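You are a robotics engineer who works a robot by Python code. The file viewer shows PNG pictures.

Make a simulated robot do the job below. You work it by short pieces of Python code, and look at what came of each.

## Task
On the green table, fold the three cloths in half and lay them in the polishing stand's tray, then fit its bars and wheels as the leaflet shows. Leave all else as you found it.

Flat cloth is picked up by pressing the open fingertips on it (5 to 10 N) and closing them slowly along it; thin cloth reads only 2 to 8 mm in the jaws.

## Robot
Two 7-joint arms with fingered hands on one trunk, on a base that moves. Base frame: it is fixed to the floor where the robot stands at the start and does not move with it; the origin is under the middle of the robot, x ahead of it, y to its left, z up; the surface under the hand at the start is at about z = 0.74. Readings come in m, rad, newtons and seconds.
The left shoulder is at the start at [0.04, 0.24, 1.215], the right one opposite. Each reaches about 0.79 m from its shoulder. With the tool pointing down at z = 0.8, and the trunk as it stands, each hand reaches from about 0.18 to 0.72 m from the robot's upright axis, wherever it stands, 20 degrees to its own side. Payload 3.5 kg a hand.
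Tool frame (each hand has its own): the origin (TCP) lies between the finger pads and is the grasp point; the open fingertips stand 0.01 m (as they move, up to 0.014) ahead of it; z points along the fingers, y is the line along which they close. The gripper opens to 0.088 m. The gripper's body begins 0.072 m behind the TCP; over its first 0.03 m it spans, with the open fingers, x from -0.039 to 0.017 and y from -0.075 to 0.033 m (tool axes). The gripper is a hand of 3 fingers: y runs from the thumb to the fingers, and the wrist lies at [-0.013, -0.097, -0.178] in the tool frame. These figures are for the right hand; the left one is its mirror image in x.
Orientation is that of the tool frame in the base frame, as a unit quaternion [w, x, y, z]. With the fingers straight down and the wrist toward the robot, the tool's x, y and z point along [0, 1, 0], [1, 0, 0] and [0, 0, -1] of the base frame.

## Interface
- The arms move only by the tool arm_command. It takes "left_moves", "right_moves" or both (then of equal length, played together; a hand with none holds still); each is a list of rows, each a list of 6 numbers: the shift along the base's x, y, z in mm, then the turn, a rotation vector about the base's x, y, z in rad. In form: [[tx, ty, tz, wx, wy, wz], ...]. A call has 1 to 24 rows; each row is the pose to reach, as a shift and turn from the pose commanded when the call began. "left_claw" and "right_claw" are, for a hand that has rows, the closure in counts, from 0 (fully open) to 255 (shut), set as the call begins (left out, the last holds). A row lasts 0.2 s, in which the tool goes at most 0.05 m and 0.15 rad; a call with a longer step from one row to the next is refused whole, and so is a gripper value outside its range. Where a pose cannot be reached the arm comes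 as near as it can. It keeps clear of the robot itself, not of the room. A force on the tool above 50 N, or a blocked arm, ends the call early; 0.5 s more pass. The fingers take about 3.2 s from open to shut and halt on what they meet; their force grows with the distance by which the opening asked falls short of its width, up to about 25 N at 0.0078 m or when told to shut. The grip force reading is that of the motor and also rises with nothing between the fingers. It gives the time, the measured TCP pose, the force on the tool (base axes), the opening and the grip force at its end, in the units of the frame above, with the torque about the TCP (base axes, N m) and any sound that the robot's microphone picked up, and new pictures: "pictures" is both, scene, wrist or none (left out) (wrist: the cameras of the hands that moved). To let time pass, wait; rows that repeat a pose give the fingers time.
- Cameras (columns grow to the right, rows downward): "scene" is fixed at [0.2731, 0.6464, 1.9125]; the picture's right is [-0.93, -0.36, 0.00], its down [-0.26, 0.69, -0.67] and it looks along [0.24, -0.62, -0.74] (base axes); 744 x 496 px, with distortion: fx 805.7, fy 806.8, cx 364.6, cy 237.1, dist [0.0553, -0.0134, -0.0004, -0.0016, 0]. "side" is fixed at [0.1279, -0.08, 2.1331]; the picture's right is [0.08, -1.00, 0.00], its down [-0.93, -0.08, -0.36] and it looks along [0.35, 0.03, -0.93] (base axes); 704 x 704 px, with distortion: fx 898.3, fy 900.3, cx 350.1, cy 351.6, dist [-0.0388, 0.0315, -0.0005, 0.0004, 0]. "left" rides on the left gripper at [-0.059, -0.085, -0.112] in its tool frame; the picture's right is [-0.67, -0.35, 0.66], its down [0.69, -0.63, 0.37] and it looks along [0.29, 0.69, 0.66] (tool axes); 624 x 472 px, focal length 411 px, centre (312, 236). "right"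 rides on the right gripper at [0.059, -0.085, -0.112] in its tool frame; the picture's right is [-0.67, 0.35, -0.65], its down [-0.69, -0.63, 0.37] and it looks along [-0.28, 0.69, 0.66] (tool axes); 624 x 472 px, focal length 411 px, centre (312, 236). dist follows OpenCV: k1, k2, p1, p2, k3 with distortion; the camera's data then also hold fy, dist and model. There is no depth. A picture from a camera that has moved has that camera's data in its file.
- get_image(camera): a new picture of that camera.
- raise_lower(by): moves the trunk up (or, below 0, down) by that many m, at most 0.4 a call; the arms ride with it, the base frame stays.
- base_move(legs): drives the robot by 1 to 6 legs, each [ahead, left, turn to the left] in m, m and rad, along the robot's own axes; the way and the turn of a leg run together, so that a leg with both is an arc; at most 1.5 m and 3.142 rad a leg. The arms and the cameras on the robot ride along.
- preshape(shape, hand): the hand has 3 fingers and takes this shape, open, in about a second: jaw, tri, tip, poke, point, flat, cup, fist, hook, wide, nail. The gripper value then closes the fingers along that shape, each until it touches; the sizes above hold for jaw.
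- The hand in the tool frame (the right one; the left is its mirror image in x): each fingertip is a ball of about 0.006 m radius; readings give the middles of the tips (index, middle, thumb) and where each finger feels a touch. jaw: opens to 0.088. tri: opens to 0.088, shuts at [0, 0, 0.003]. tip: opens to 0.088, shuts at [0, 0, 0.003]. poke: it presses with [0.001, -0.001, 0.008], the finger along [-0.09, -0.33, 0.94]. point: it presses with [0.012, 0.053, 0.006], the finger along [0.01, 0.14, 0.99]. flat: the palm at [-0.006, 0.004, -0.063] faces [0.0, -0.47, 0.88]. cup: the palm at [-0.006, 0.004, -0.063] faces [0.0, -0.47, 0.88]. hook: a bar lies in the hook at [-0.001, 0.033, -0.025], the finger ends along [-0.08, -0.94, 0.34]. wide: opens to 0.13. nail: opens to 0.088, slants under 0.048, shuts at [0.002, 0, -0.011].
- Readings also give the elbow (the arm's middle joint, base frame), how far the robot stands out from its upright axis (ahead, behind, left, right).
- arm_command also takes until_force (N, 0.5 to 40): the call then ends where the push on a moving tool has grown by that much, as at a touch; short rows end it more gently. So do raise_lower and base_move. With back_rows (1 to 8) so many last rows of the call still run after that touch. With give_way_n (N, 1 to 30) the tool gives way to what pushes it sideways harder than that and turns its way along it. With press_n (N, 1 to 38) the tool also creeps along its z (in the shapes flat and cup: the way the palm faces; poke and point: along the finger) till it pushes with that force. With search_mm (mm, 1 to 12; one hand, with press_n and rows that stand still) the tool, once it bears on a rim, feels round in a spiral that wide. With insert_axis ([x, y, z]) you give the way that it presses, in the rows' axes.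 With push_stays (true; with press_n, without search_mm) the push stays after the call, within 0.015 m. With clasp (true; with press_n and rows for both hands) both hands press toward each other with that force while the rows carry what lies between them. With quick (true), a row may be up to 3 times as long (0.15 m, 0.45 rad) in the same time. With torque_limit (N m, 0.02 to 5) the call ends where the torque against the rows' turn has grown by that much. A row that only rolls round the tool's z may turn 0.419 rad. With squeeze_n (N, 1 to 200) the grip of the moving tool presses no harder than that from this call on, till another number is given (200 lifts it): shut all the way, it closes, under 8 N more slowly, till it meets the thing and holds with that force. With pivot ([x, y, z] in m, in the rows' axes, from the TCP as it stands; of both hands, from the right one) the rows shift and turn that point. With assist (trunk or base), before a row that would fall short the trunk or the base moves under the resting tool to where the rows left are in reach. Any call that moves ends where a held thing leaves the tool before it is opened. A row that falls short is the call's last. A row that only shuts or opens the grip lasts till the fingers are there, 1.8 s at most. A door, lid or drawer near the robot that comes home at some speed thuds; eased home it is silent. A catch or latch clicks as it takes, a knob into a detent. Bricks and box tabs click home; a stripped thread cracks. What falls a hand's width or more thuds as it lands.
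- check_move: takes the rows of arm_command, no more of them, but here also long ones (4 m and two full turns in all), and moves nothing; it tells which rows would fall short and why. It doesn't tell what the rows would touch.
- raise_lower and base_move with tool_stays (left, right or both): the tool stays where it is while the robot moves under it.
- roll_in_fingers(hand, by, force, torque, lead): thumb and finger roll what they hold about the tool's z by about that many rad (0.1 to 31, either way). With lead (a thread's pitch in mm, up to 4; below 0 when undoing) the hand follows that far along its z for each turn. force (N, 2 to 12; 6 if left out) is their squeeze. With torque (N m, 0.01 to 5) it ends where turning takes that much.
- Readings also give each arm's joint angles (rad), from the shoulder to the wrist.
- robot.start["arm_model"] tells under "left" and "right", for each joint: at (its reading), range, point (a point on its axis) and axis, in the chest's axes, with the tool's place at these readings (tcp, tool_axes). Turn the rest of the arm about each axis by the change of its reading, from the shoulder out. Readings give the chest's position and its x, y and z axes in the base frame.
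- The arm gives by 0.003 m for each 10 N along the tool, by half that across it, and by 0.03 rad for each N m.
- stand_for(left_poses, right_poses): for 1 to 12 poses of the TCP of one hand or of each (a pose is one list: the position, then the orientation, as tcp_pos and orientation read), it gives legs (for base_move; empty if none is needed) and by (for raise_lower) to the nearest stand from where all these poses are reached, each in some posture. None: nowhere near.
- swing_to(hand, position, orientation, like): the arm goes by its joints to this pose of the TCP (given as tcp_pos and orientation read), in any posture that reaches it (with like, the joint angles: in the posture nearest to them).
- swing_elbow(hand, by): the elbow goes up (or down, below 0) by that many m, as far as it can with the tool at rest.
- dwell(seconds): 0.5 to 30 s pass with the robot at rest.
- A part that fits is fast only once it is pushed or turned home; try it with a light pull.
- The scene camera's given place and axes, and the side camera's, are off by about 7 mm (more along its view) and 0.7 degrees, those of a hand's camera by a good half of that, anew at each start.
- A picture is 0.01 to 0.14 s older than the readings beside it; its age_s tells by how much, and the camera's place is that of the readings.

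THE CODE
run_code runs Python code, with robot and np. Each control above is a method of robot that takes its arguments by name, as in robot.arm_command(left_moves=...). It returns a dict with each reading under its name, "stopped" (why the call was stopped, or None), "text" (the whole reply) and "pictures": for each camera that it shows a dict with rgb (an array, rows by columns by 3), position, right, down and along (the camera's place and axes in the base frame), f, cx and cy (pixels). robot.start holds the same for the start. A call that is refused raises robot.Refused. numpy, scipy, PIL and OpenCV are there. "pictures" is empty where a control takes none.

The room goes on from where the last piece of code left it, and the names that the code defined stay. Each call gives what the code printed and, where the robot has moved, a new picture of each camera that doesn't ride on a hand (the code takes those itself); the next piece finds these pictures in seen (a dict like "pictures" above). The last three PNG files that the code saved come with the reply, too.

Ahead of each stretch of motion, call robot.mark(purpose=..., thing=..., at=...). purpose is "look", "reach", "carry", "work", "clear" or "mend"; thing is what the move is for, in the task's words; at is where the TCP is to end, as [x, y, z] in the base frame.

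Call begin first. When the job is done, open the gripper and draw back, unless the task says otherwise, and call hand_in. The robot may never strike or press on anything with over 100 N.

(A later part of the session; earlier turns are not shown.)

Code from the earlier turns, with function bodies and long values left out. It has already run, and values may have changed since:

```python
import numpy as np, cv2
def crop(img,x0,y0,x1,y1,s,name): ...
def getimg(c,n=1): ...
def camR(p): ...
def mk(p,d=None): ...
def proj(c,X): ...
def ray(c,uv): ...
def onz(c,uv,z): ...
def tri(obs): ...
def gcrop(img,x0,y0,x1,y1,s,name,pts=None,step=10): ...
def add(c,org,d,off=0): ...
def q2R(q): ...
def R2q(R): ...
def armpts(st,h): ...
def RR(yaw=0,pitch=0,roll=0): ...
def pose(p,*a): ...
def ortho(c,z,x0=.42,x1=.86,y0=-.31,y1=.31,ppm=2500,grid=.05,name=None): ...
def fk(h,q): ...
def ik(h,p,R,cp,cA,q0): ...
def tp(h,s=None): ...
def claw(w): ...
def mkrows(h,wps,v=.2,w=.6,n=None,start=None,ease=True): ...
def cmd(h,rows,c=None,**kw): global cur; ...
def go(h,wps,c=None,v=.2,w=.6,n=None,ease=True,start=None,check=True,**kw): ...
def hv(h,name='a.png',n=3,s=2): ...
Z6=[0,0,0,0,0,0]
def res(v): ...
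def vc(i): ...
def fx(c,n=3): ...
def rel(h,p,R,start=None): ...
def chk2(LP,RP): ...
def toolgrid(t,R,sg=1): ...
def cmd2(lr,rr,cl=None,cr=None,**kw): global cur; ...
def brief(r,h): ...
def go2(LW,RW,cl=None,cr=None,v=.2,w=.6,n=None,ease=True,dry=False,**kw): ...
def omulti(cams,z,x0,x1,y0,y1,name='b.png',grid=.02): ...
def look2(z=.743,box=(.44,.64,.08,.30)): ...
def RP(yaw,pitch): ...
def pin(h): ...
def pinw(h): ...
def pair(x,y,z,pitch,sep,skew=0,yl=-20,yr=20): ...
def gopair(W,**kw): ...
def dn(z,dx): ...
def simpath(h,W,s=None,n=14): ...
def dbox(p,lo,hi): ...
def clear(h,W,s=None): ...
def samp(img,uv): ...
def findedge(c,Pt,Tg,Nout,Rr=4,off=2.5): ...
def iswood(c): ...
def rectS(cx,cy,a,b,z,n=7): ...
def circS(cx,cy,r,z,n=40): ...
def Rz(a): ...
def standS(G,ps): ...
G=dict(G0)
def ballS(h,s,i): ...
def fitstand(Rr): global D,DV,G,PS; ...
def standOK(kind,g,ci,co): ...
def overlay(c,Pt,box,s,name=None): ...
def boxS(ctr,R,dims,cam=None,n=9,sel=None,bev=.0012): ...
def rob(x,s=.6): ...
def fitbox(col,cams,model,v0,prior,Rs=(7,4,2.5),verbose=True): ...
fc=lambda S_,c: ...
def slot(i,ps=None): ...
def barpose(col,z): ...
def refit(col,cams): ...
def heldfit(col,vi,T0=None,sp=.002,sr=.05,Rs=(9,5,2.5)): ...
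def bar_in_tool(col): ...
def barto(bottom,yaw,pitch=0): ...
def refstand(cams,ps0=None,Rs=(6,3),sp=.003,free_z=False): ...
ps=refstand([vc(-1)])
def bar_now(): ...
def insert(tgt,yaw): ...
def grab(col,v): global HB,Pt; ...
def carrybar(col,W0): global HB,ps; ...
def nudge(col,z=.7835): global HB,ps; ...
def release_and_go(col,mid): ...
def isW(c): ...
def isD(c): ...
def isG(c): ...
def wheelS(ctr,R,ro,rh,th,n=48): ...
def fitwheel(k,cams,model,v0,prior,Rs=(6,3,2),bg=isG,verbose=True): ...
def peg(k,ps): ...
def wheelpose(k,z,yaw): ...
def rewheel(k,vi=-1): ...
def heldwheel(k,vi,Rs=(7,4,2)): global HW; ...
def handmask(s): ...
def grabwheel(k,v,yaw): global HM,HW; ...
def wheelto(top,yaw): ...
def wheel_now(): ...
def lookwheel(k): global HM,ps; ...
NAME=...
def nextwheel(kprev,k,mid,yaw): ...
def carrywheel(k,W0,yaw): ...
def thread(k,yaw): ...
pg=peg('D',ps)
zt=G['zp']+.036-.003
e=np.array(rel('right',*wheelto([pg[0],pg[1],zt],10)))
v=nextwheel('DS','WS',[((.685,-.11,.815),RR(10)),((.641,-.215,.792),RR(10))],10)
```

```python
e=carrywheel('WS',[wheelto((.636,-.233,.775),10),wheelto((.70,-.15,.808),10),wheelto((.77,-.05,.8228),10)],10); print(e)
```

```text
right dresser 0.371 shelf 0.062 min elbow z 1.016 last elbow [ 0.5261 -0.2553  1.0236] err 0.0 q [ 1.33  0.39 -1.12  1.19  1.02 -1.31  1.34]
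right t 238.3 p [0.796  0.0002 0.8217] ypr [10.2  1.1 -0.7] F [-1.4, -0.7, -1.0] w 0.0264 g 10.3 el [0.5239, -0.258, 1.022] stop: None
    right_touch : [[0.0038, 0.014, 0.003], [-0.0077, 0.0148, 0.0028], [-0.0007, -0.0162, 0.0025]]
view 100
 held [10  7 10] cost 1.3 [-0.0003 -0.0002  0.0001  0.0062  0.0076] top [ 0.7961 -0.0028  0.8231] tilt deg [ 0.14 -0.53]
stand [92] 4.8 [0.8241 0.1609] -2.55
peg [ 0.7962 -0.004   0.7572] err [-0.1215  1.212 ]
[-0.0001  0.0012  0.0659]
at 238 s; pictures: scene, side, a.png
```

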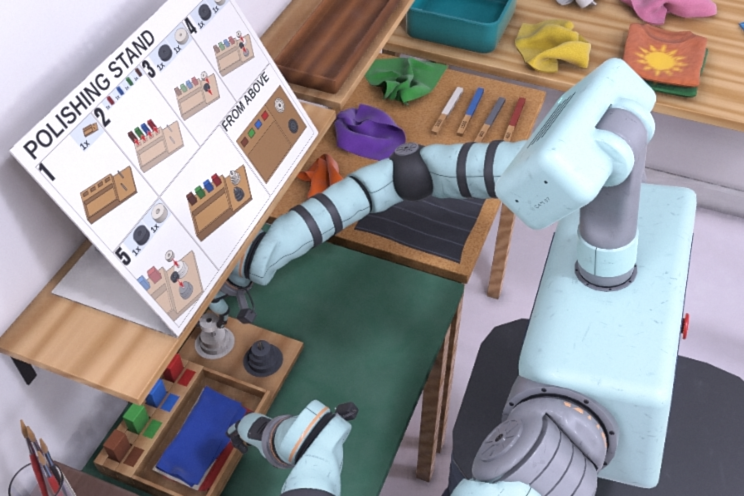

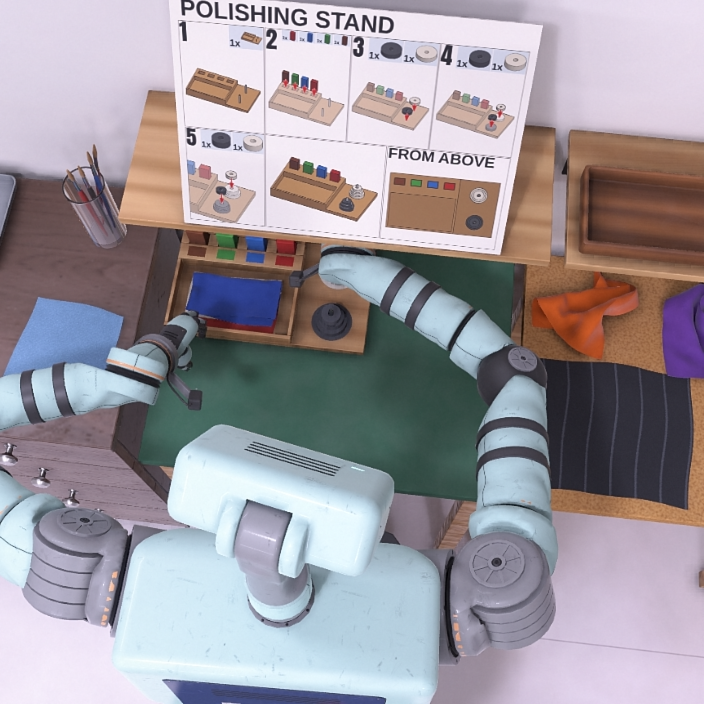

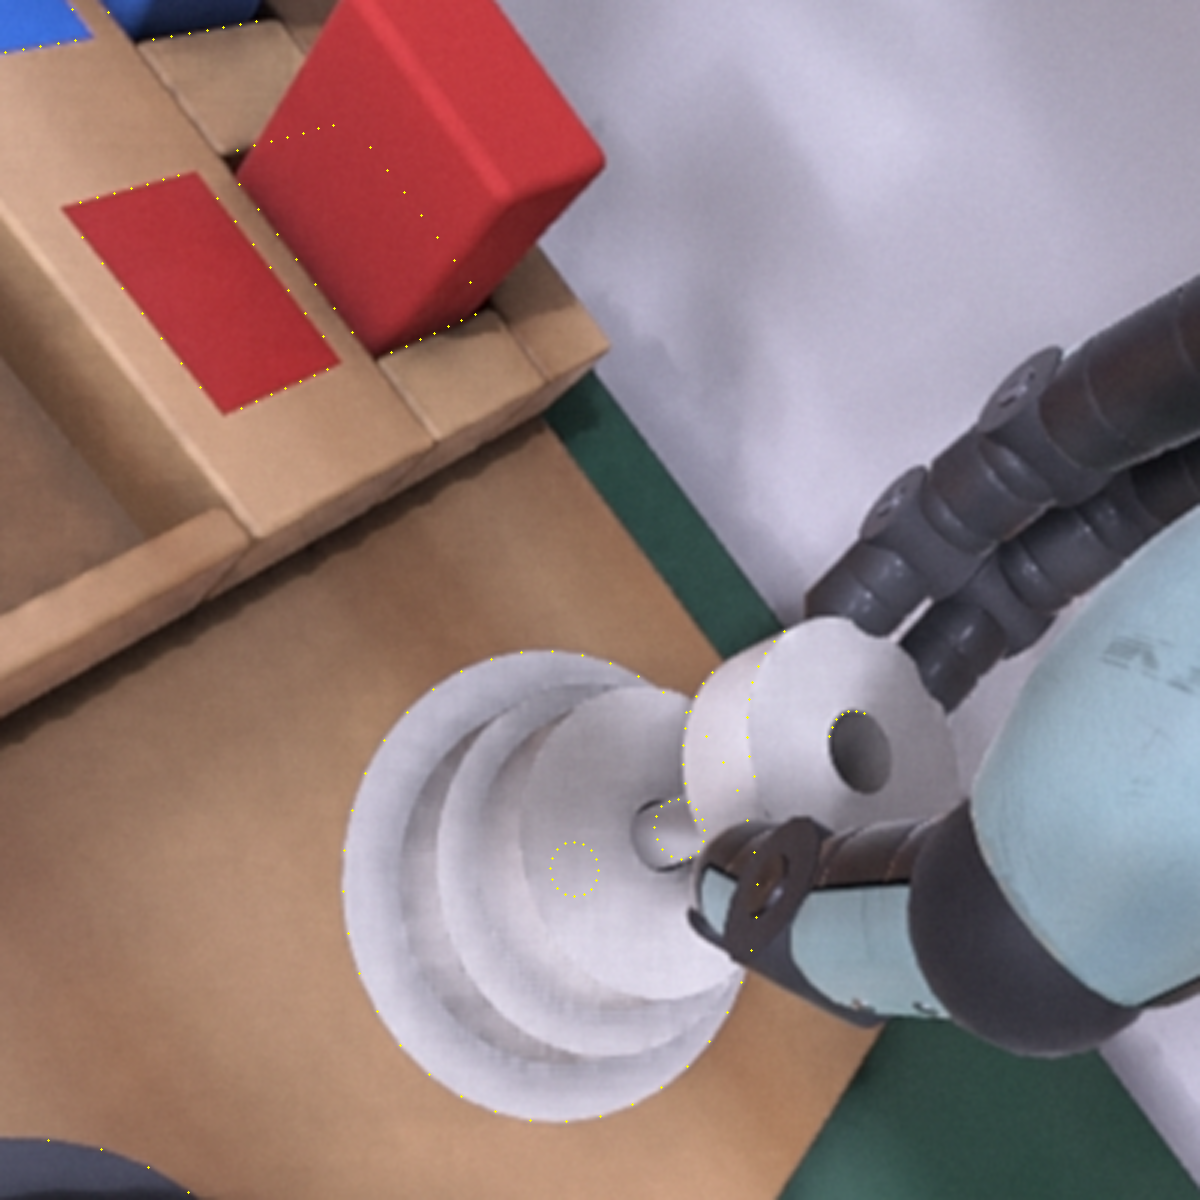

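```python
k='WS';yaw=10
pg=peg('W',ps); zt=G['zp']+.036-.003
robot.mark(purpose='work',thing=NAME[k],at=[float(x) for x in wheelto([pg[0],pg[1],zt+.002],yaw)[0]])
a=np.array(rel('right',*wheelto([pg[0],pg[1],.8205],yaw))); e=np.array(rel('right',*wheelto([pg[0],pg[1],zt],yaw)))
n=int(np.ceil((.8205-zt)/.005)); r=cmd('right',[a]+[a+(e-a)*i/n for i in range(1,n+1)],until_force=8)
print('wheel top',wheel_now()[0],'expected',zt+.002); hv('right',s=1)
```

```text
right t 240.3 p [ 0.7968 -0.0009  0.7905] ypr [10.3  1.2 -1.2] F [2.0, -1.0, 5.3] w 0.0264 g 9.6 el [0.519, -0.251, 1.008] stop: None
    right_touch : [[0.0031, 0.0143, 0.0032], [-0.0073, 0.0149, 0.003], [-0.001, -0.0157, 0.0031]]
wheel top [ 0.7969 -0.0038  0.7919] expected 0.792166714944029
view 101
at 240 s; pictures: scene, side, a.png
```

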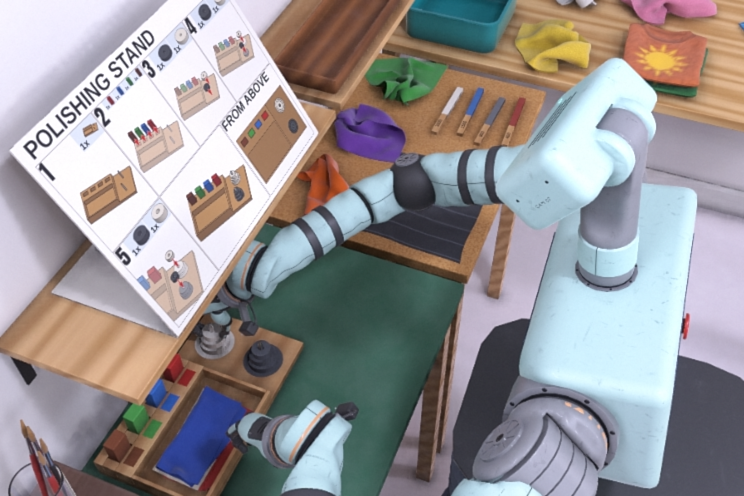

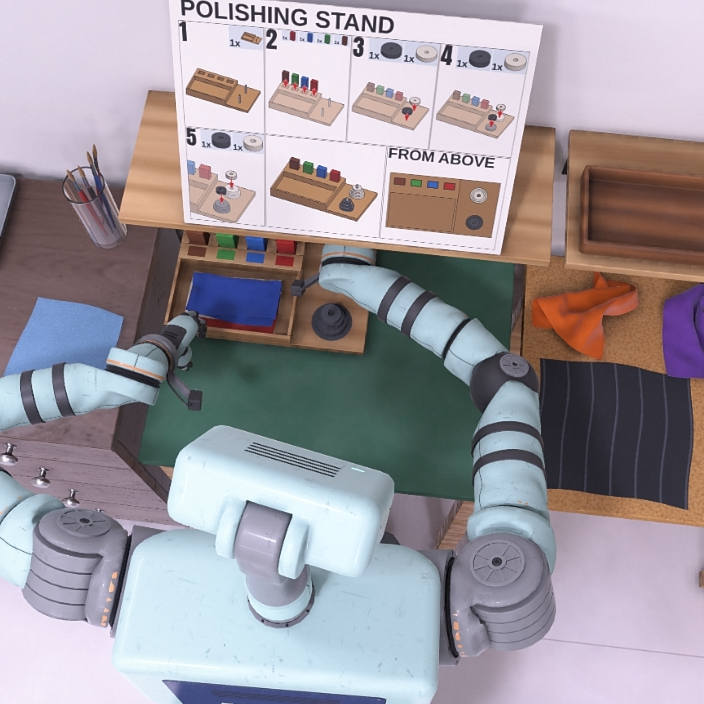

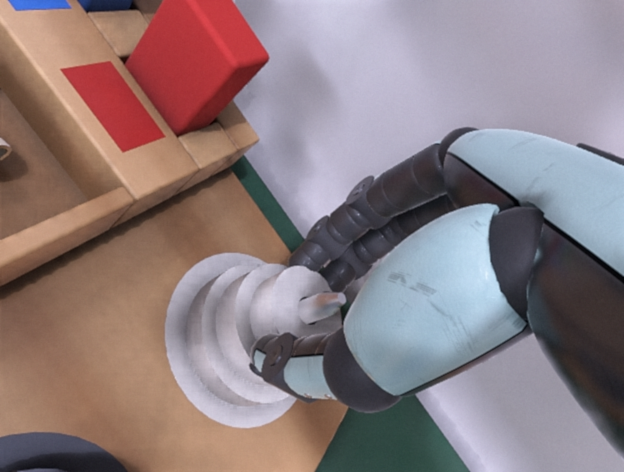

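```python
t,R=tp('right'); tl,Rl=tp('left'); print(tl,Rl)
side=-R[:,0]*[1,1,0]
W1=[(t+[0,0,.018],R),(t+side*.035+[0,0,.029],R),((.76,-.08,.82),RR(10))]
W2=[((.68,-.115,.835),RR(10)),((.60,-.13,.86),RR(10))]
clear('right',W1+W2)
clear('left',[(tl+[-.03,0,.01],Rl),(tl+[-.06,-.01,.02],Rl)])
```

```text
[0.5992 0.2011 0.8607] [[ 0.2098  0.9741  0.0847]
 [ 0.9777 -0.2089 -0.0189]
 [-0.0007  0.0867 -0.9962]]
right dresser 0.363 shelf 0.064 min elbow z 1.014 last elbow [ 0.4432 -0.4396  1.0329] err 0.0002 q [ 1.02  1.01 -1.04  2.31  1.13 -1.72  1.82]
left dresser 0.129 shelf 0.196 min elbow z 0.822 last elbow [0.287  0.252  0.8222] err 0.0234 q [ 0.28  0.05  0.    2.48  1.1  -2.46  0.93]
at 240 s; pictures: none, as the robot has not moved
```

```python
robot.mark(purpose='clear',thing=NAME['WS'],at=[.60,-.13,.86])
cmd('right',[Z6],c=claw(.046))
rows=mkrows('right',W1+W2,.13,.6,None,None,True); print(len(rows))
print(robot.check_move(right_moves=np.round(rows,4).tolist())['text'][:100])
go('right',W1,v=.12)
hv('right',None)
r=go2([(tl+[0,0,.005],Rl)],W2,cl=0,cr=0,v=.11)
hv('right',s=1)
```

```text
right t 242.8 p [ 0.797  -0.0018  0.7904] ypr [10.3  1.1 -1.3] F [1.3, -0.9, -0.2] w 0.0444 g 0.2 el [0.519, -0.252, 1.008] stop: None
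    right_mean force : [0.5, -0.95, 0.99]
14
every row is in reach
right fingertips at the last pose, as now bent (base frame): [[0.626, -0.121, 
right t 244.7 p [ 0.759  -0.0806  0.8183] ypr [ 9.8 -0.2 -0.1] F [0.8, 0.0, -1.5] w 0.0444 g 0.1 el [0.5, -0.346, 1.015] stop: None
view 102
left t 247.6 p [0.5991 0.2007 0.8662] ypr [-12.1   4.9   0. ] F [0.4, 1.7, -1.2] w 0.0798 g 0.2 el [0.376, 0.499, 1.06] stop: None
right t 247.6 p [ 0.6001 -0.13    0.8599] ypr [ 9.9  0.2 -0.1] F [-0.5, 1.5, -1.3] w 0.0861 g 0.0 el [0.442, -0.44, 1.029] stop: None
view 103
at 248 s; pictures: scene, side, a.png
```

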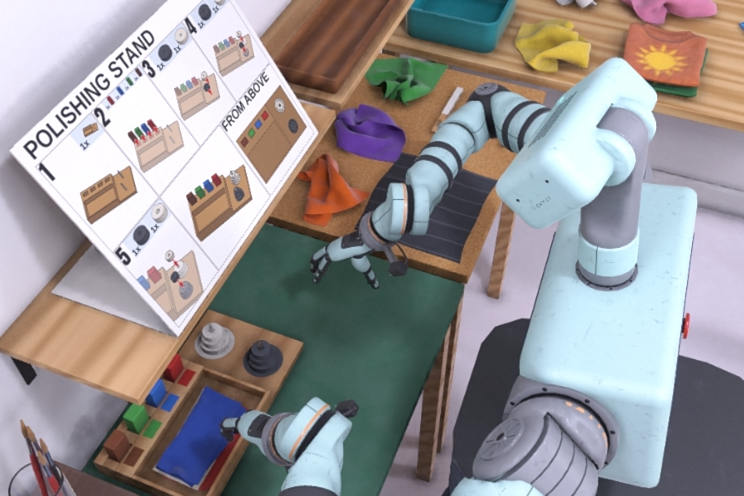

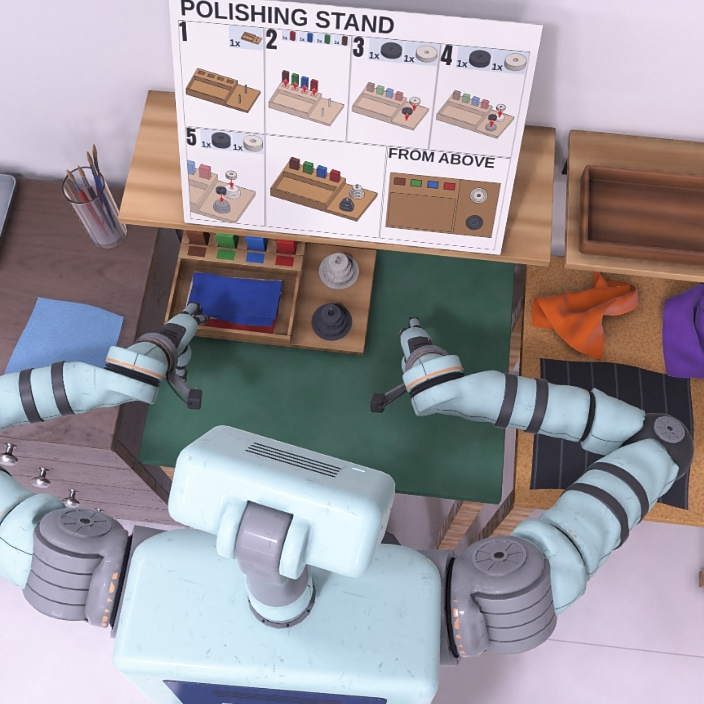

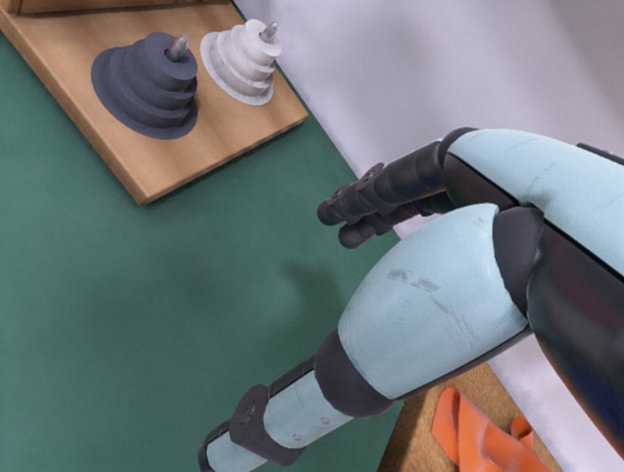

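```python
from PIL import Image
sc=robot.get_image(camera='scene')['pictures']['scene']['rgb']; sd=robot.get_image(camera='side')['pictures']['side']['rgb']; lf=robot.get_image(camera='left')['pictures']['left']['rgb']
s0=robot.start['pictures']
W_=Image.new('RGB',(1488,1200))
W_.paste(Image.fromarray(s0['scene']['rgb']),(0,0)); W_.paste(Image.fromarray(sc),(744,0))
W_.paste(Image.fromarray(s0['side']['rgb']),(0,496)); W_.paste(Image.fromarray(sd),(744,496)); W_.save('a.png')
Image.fromarray(sd).crop((150,0,550,370)).resize((1500,1388),Image.LANCZOS).save('b.png')
W_=Image.new('RGB',(1560,800))
W_.paste(Image.fromarray(lf).resize((780,590),Image.LANCZOS),(0,0)); W_.paste(Image.fromarray(sc).crop((80,296,310,496)).resize((780,678),Image.LANCZOS),(780,0)); W_.save('c.png')
```

```text
at 250 s; pictures: a.png, b.png, c.png
```

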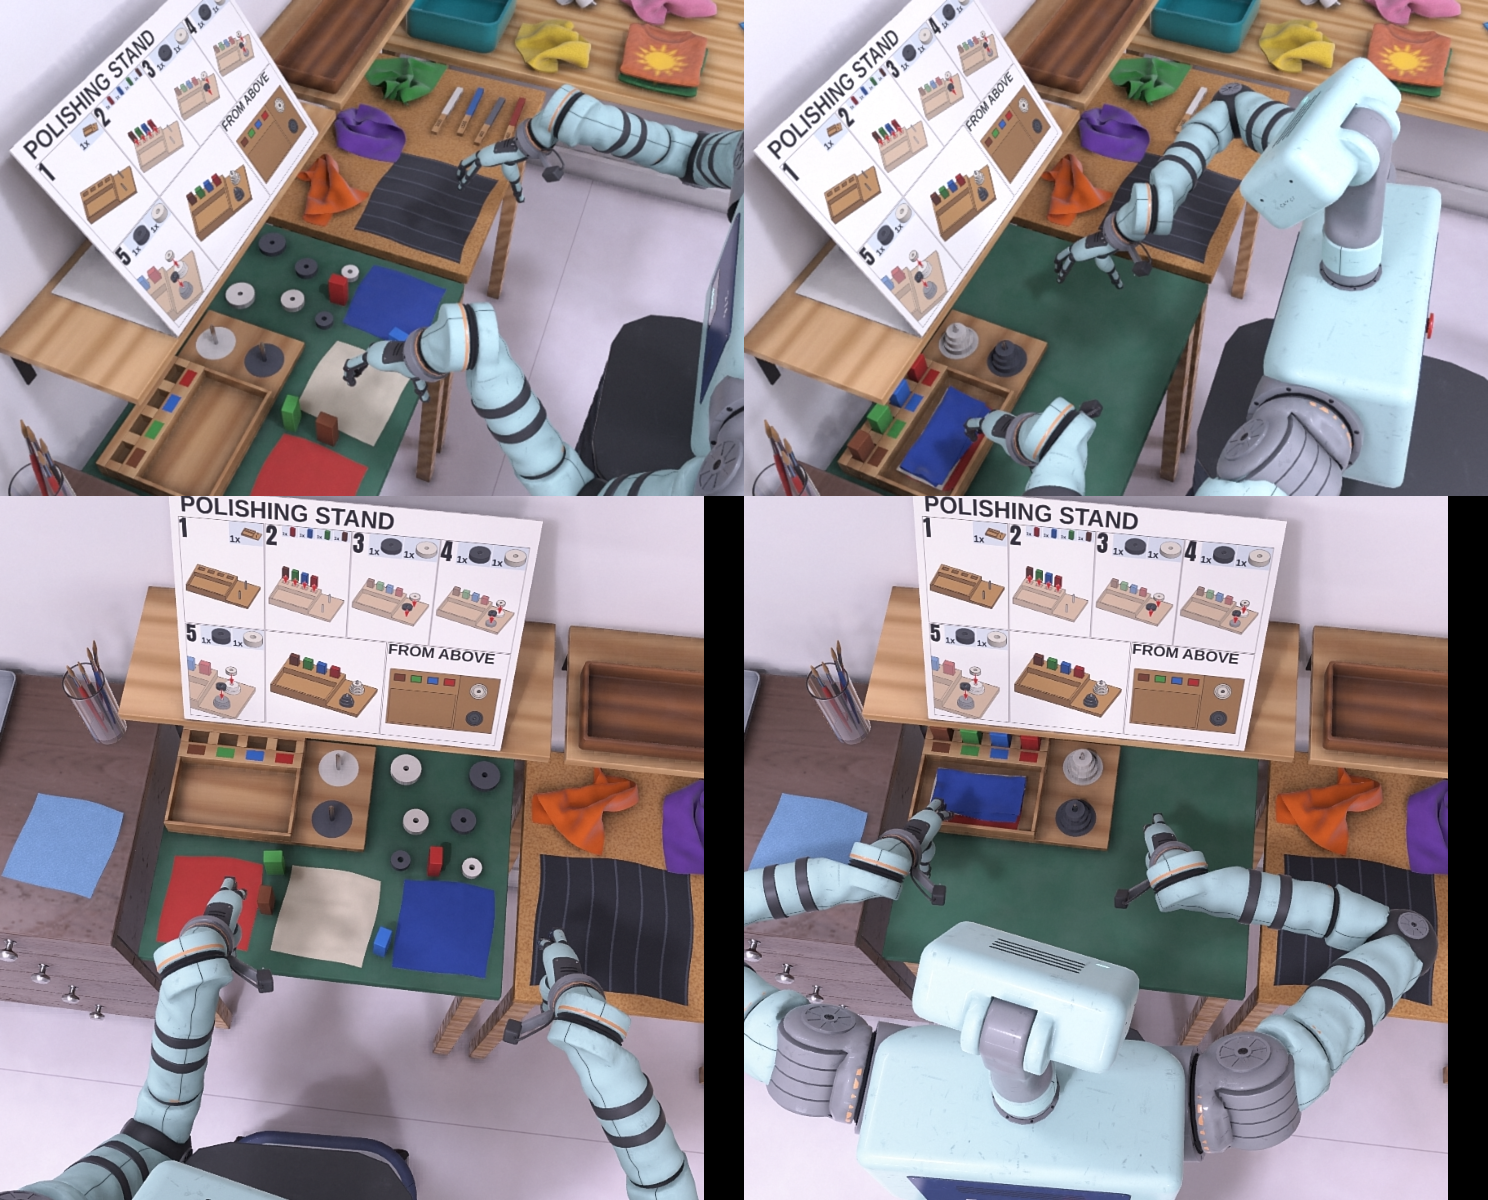

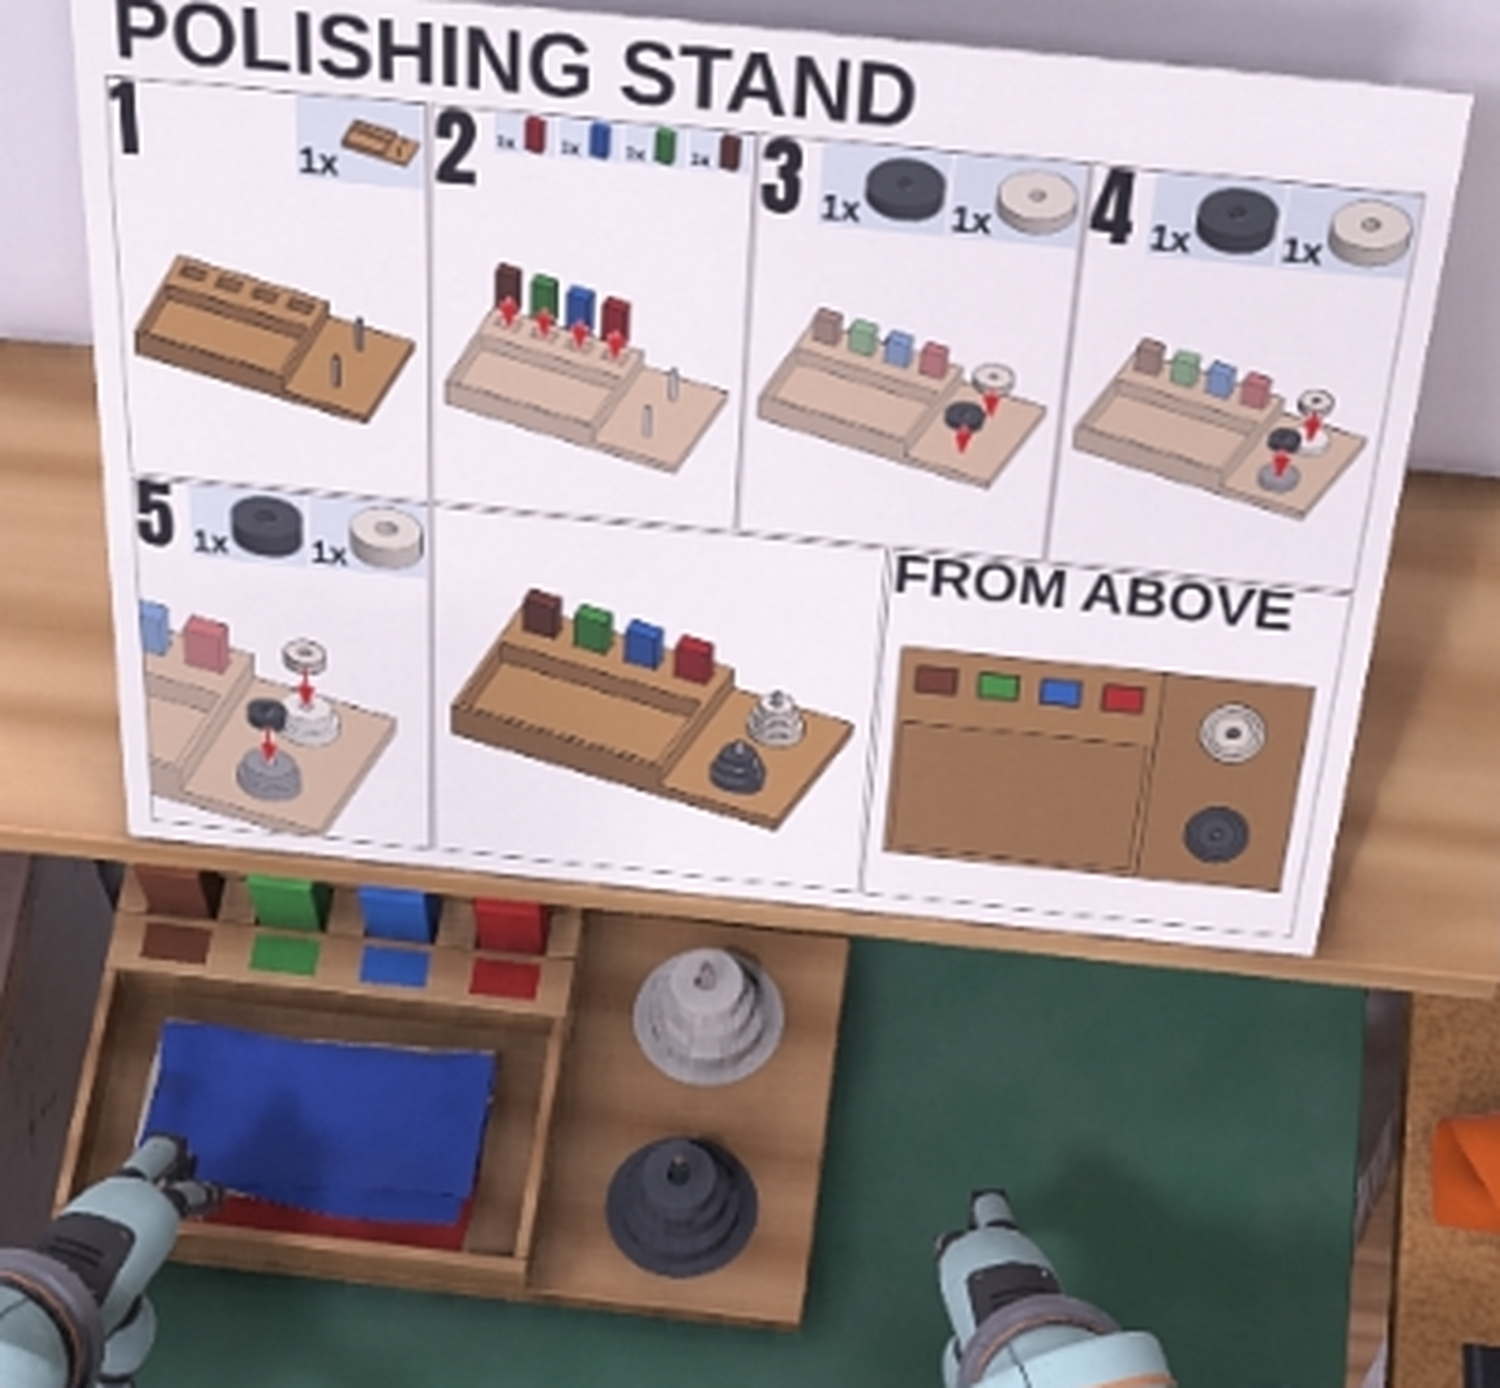

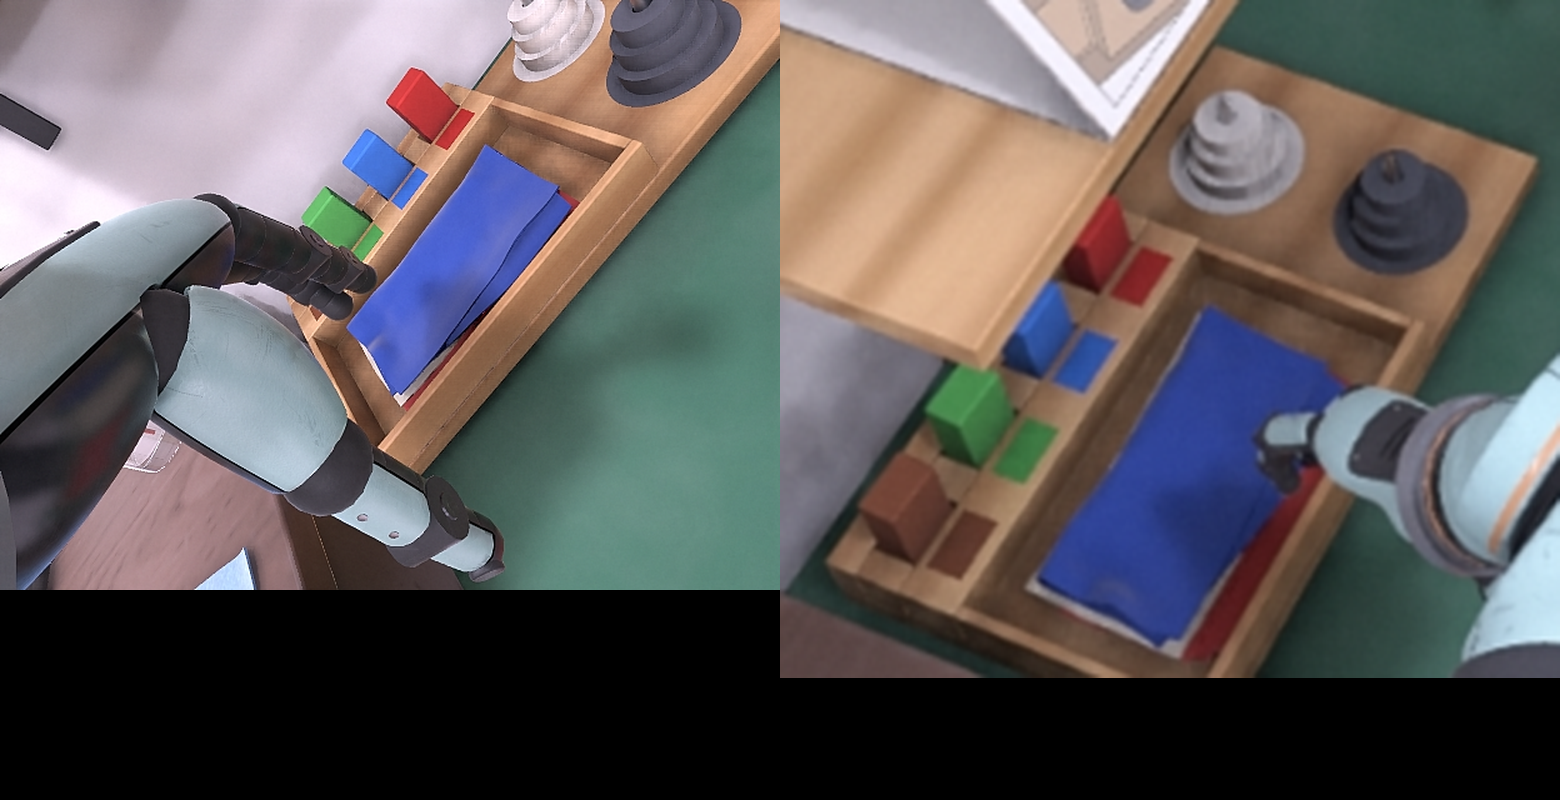

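Request:
hand_in()

```text
Handed in.
```

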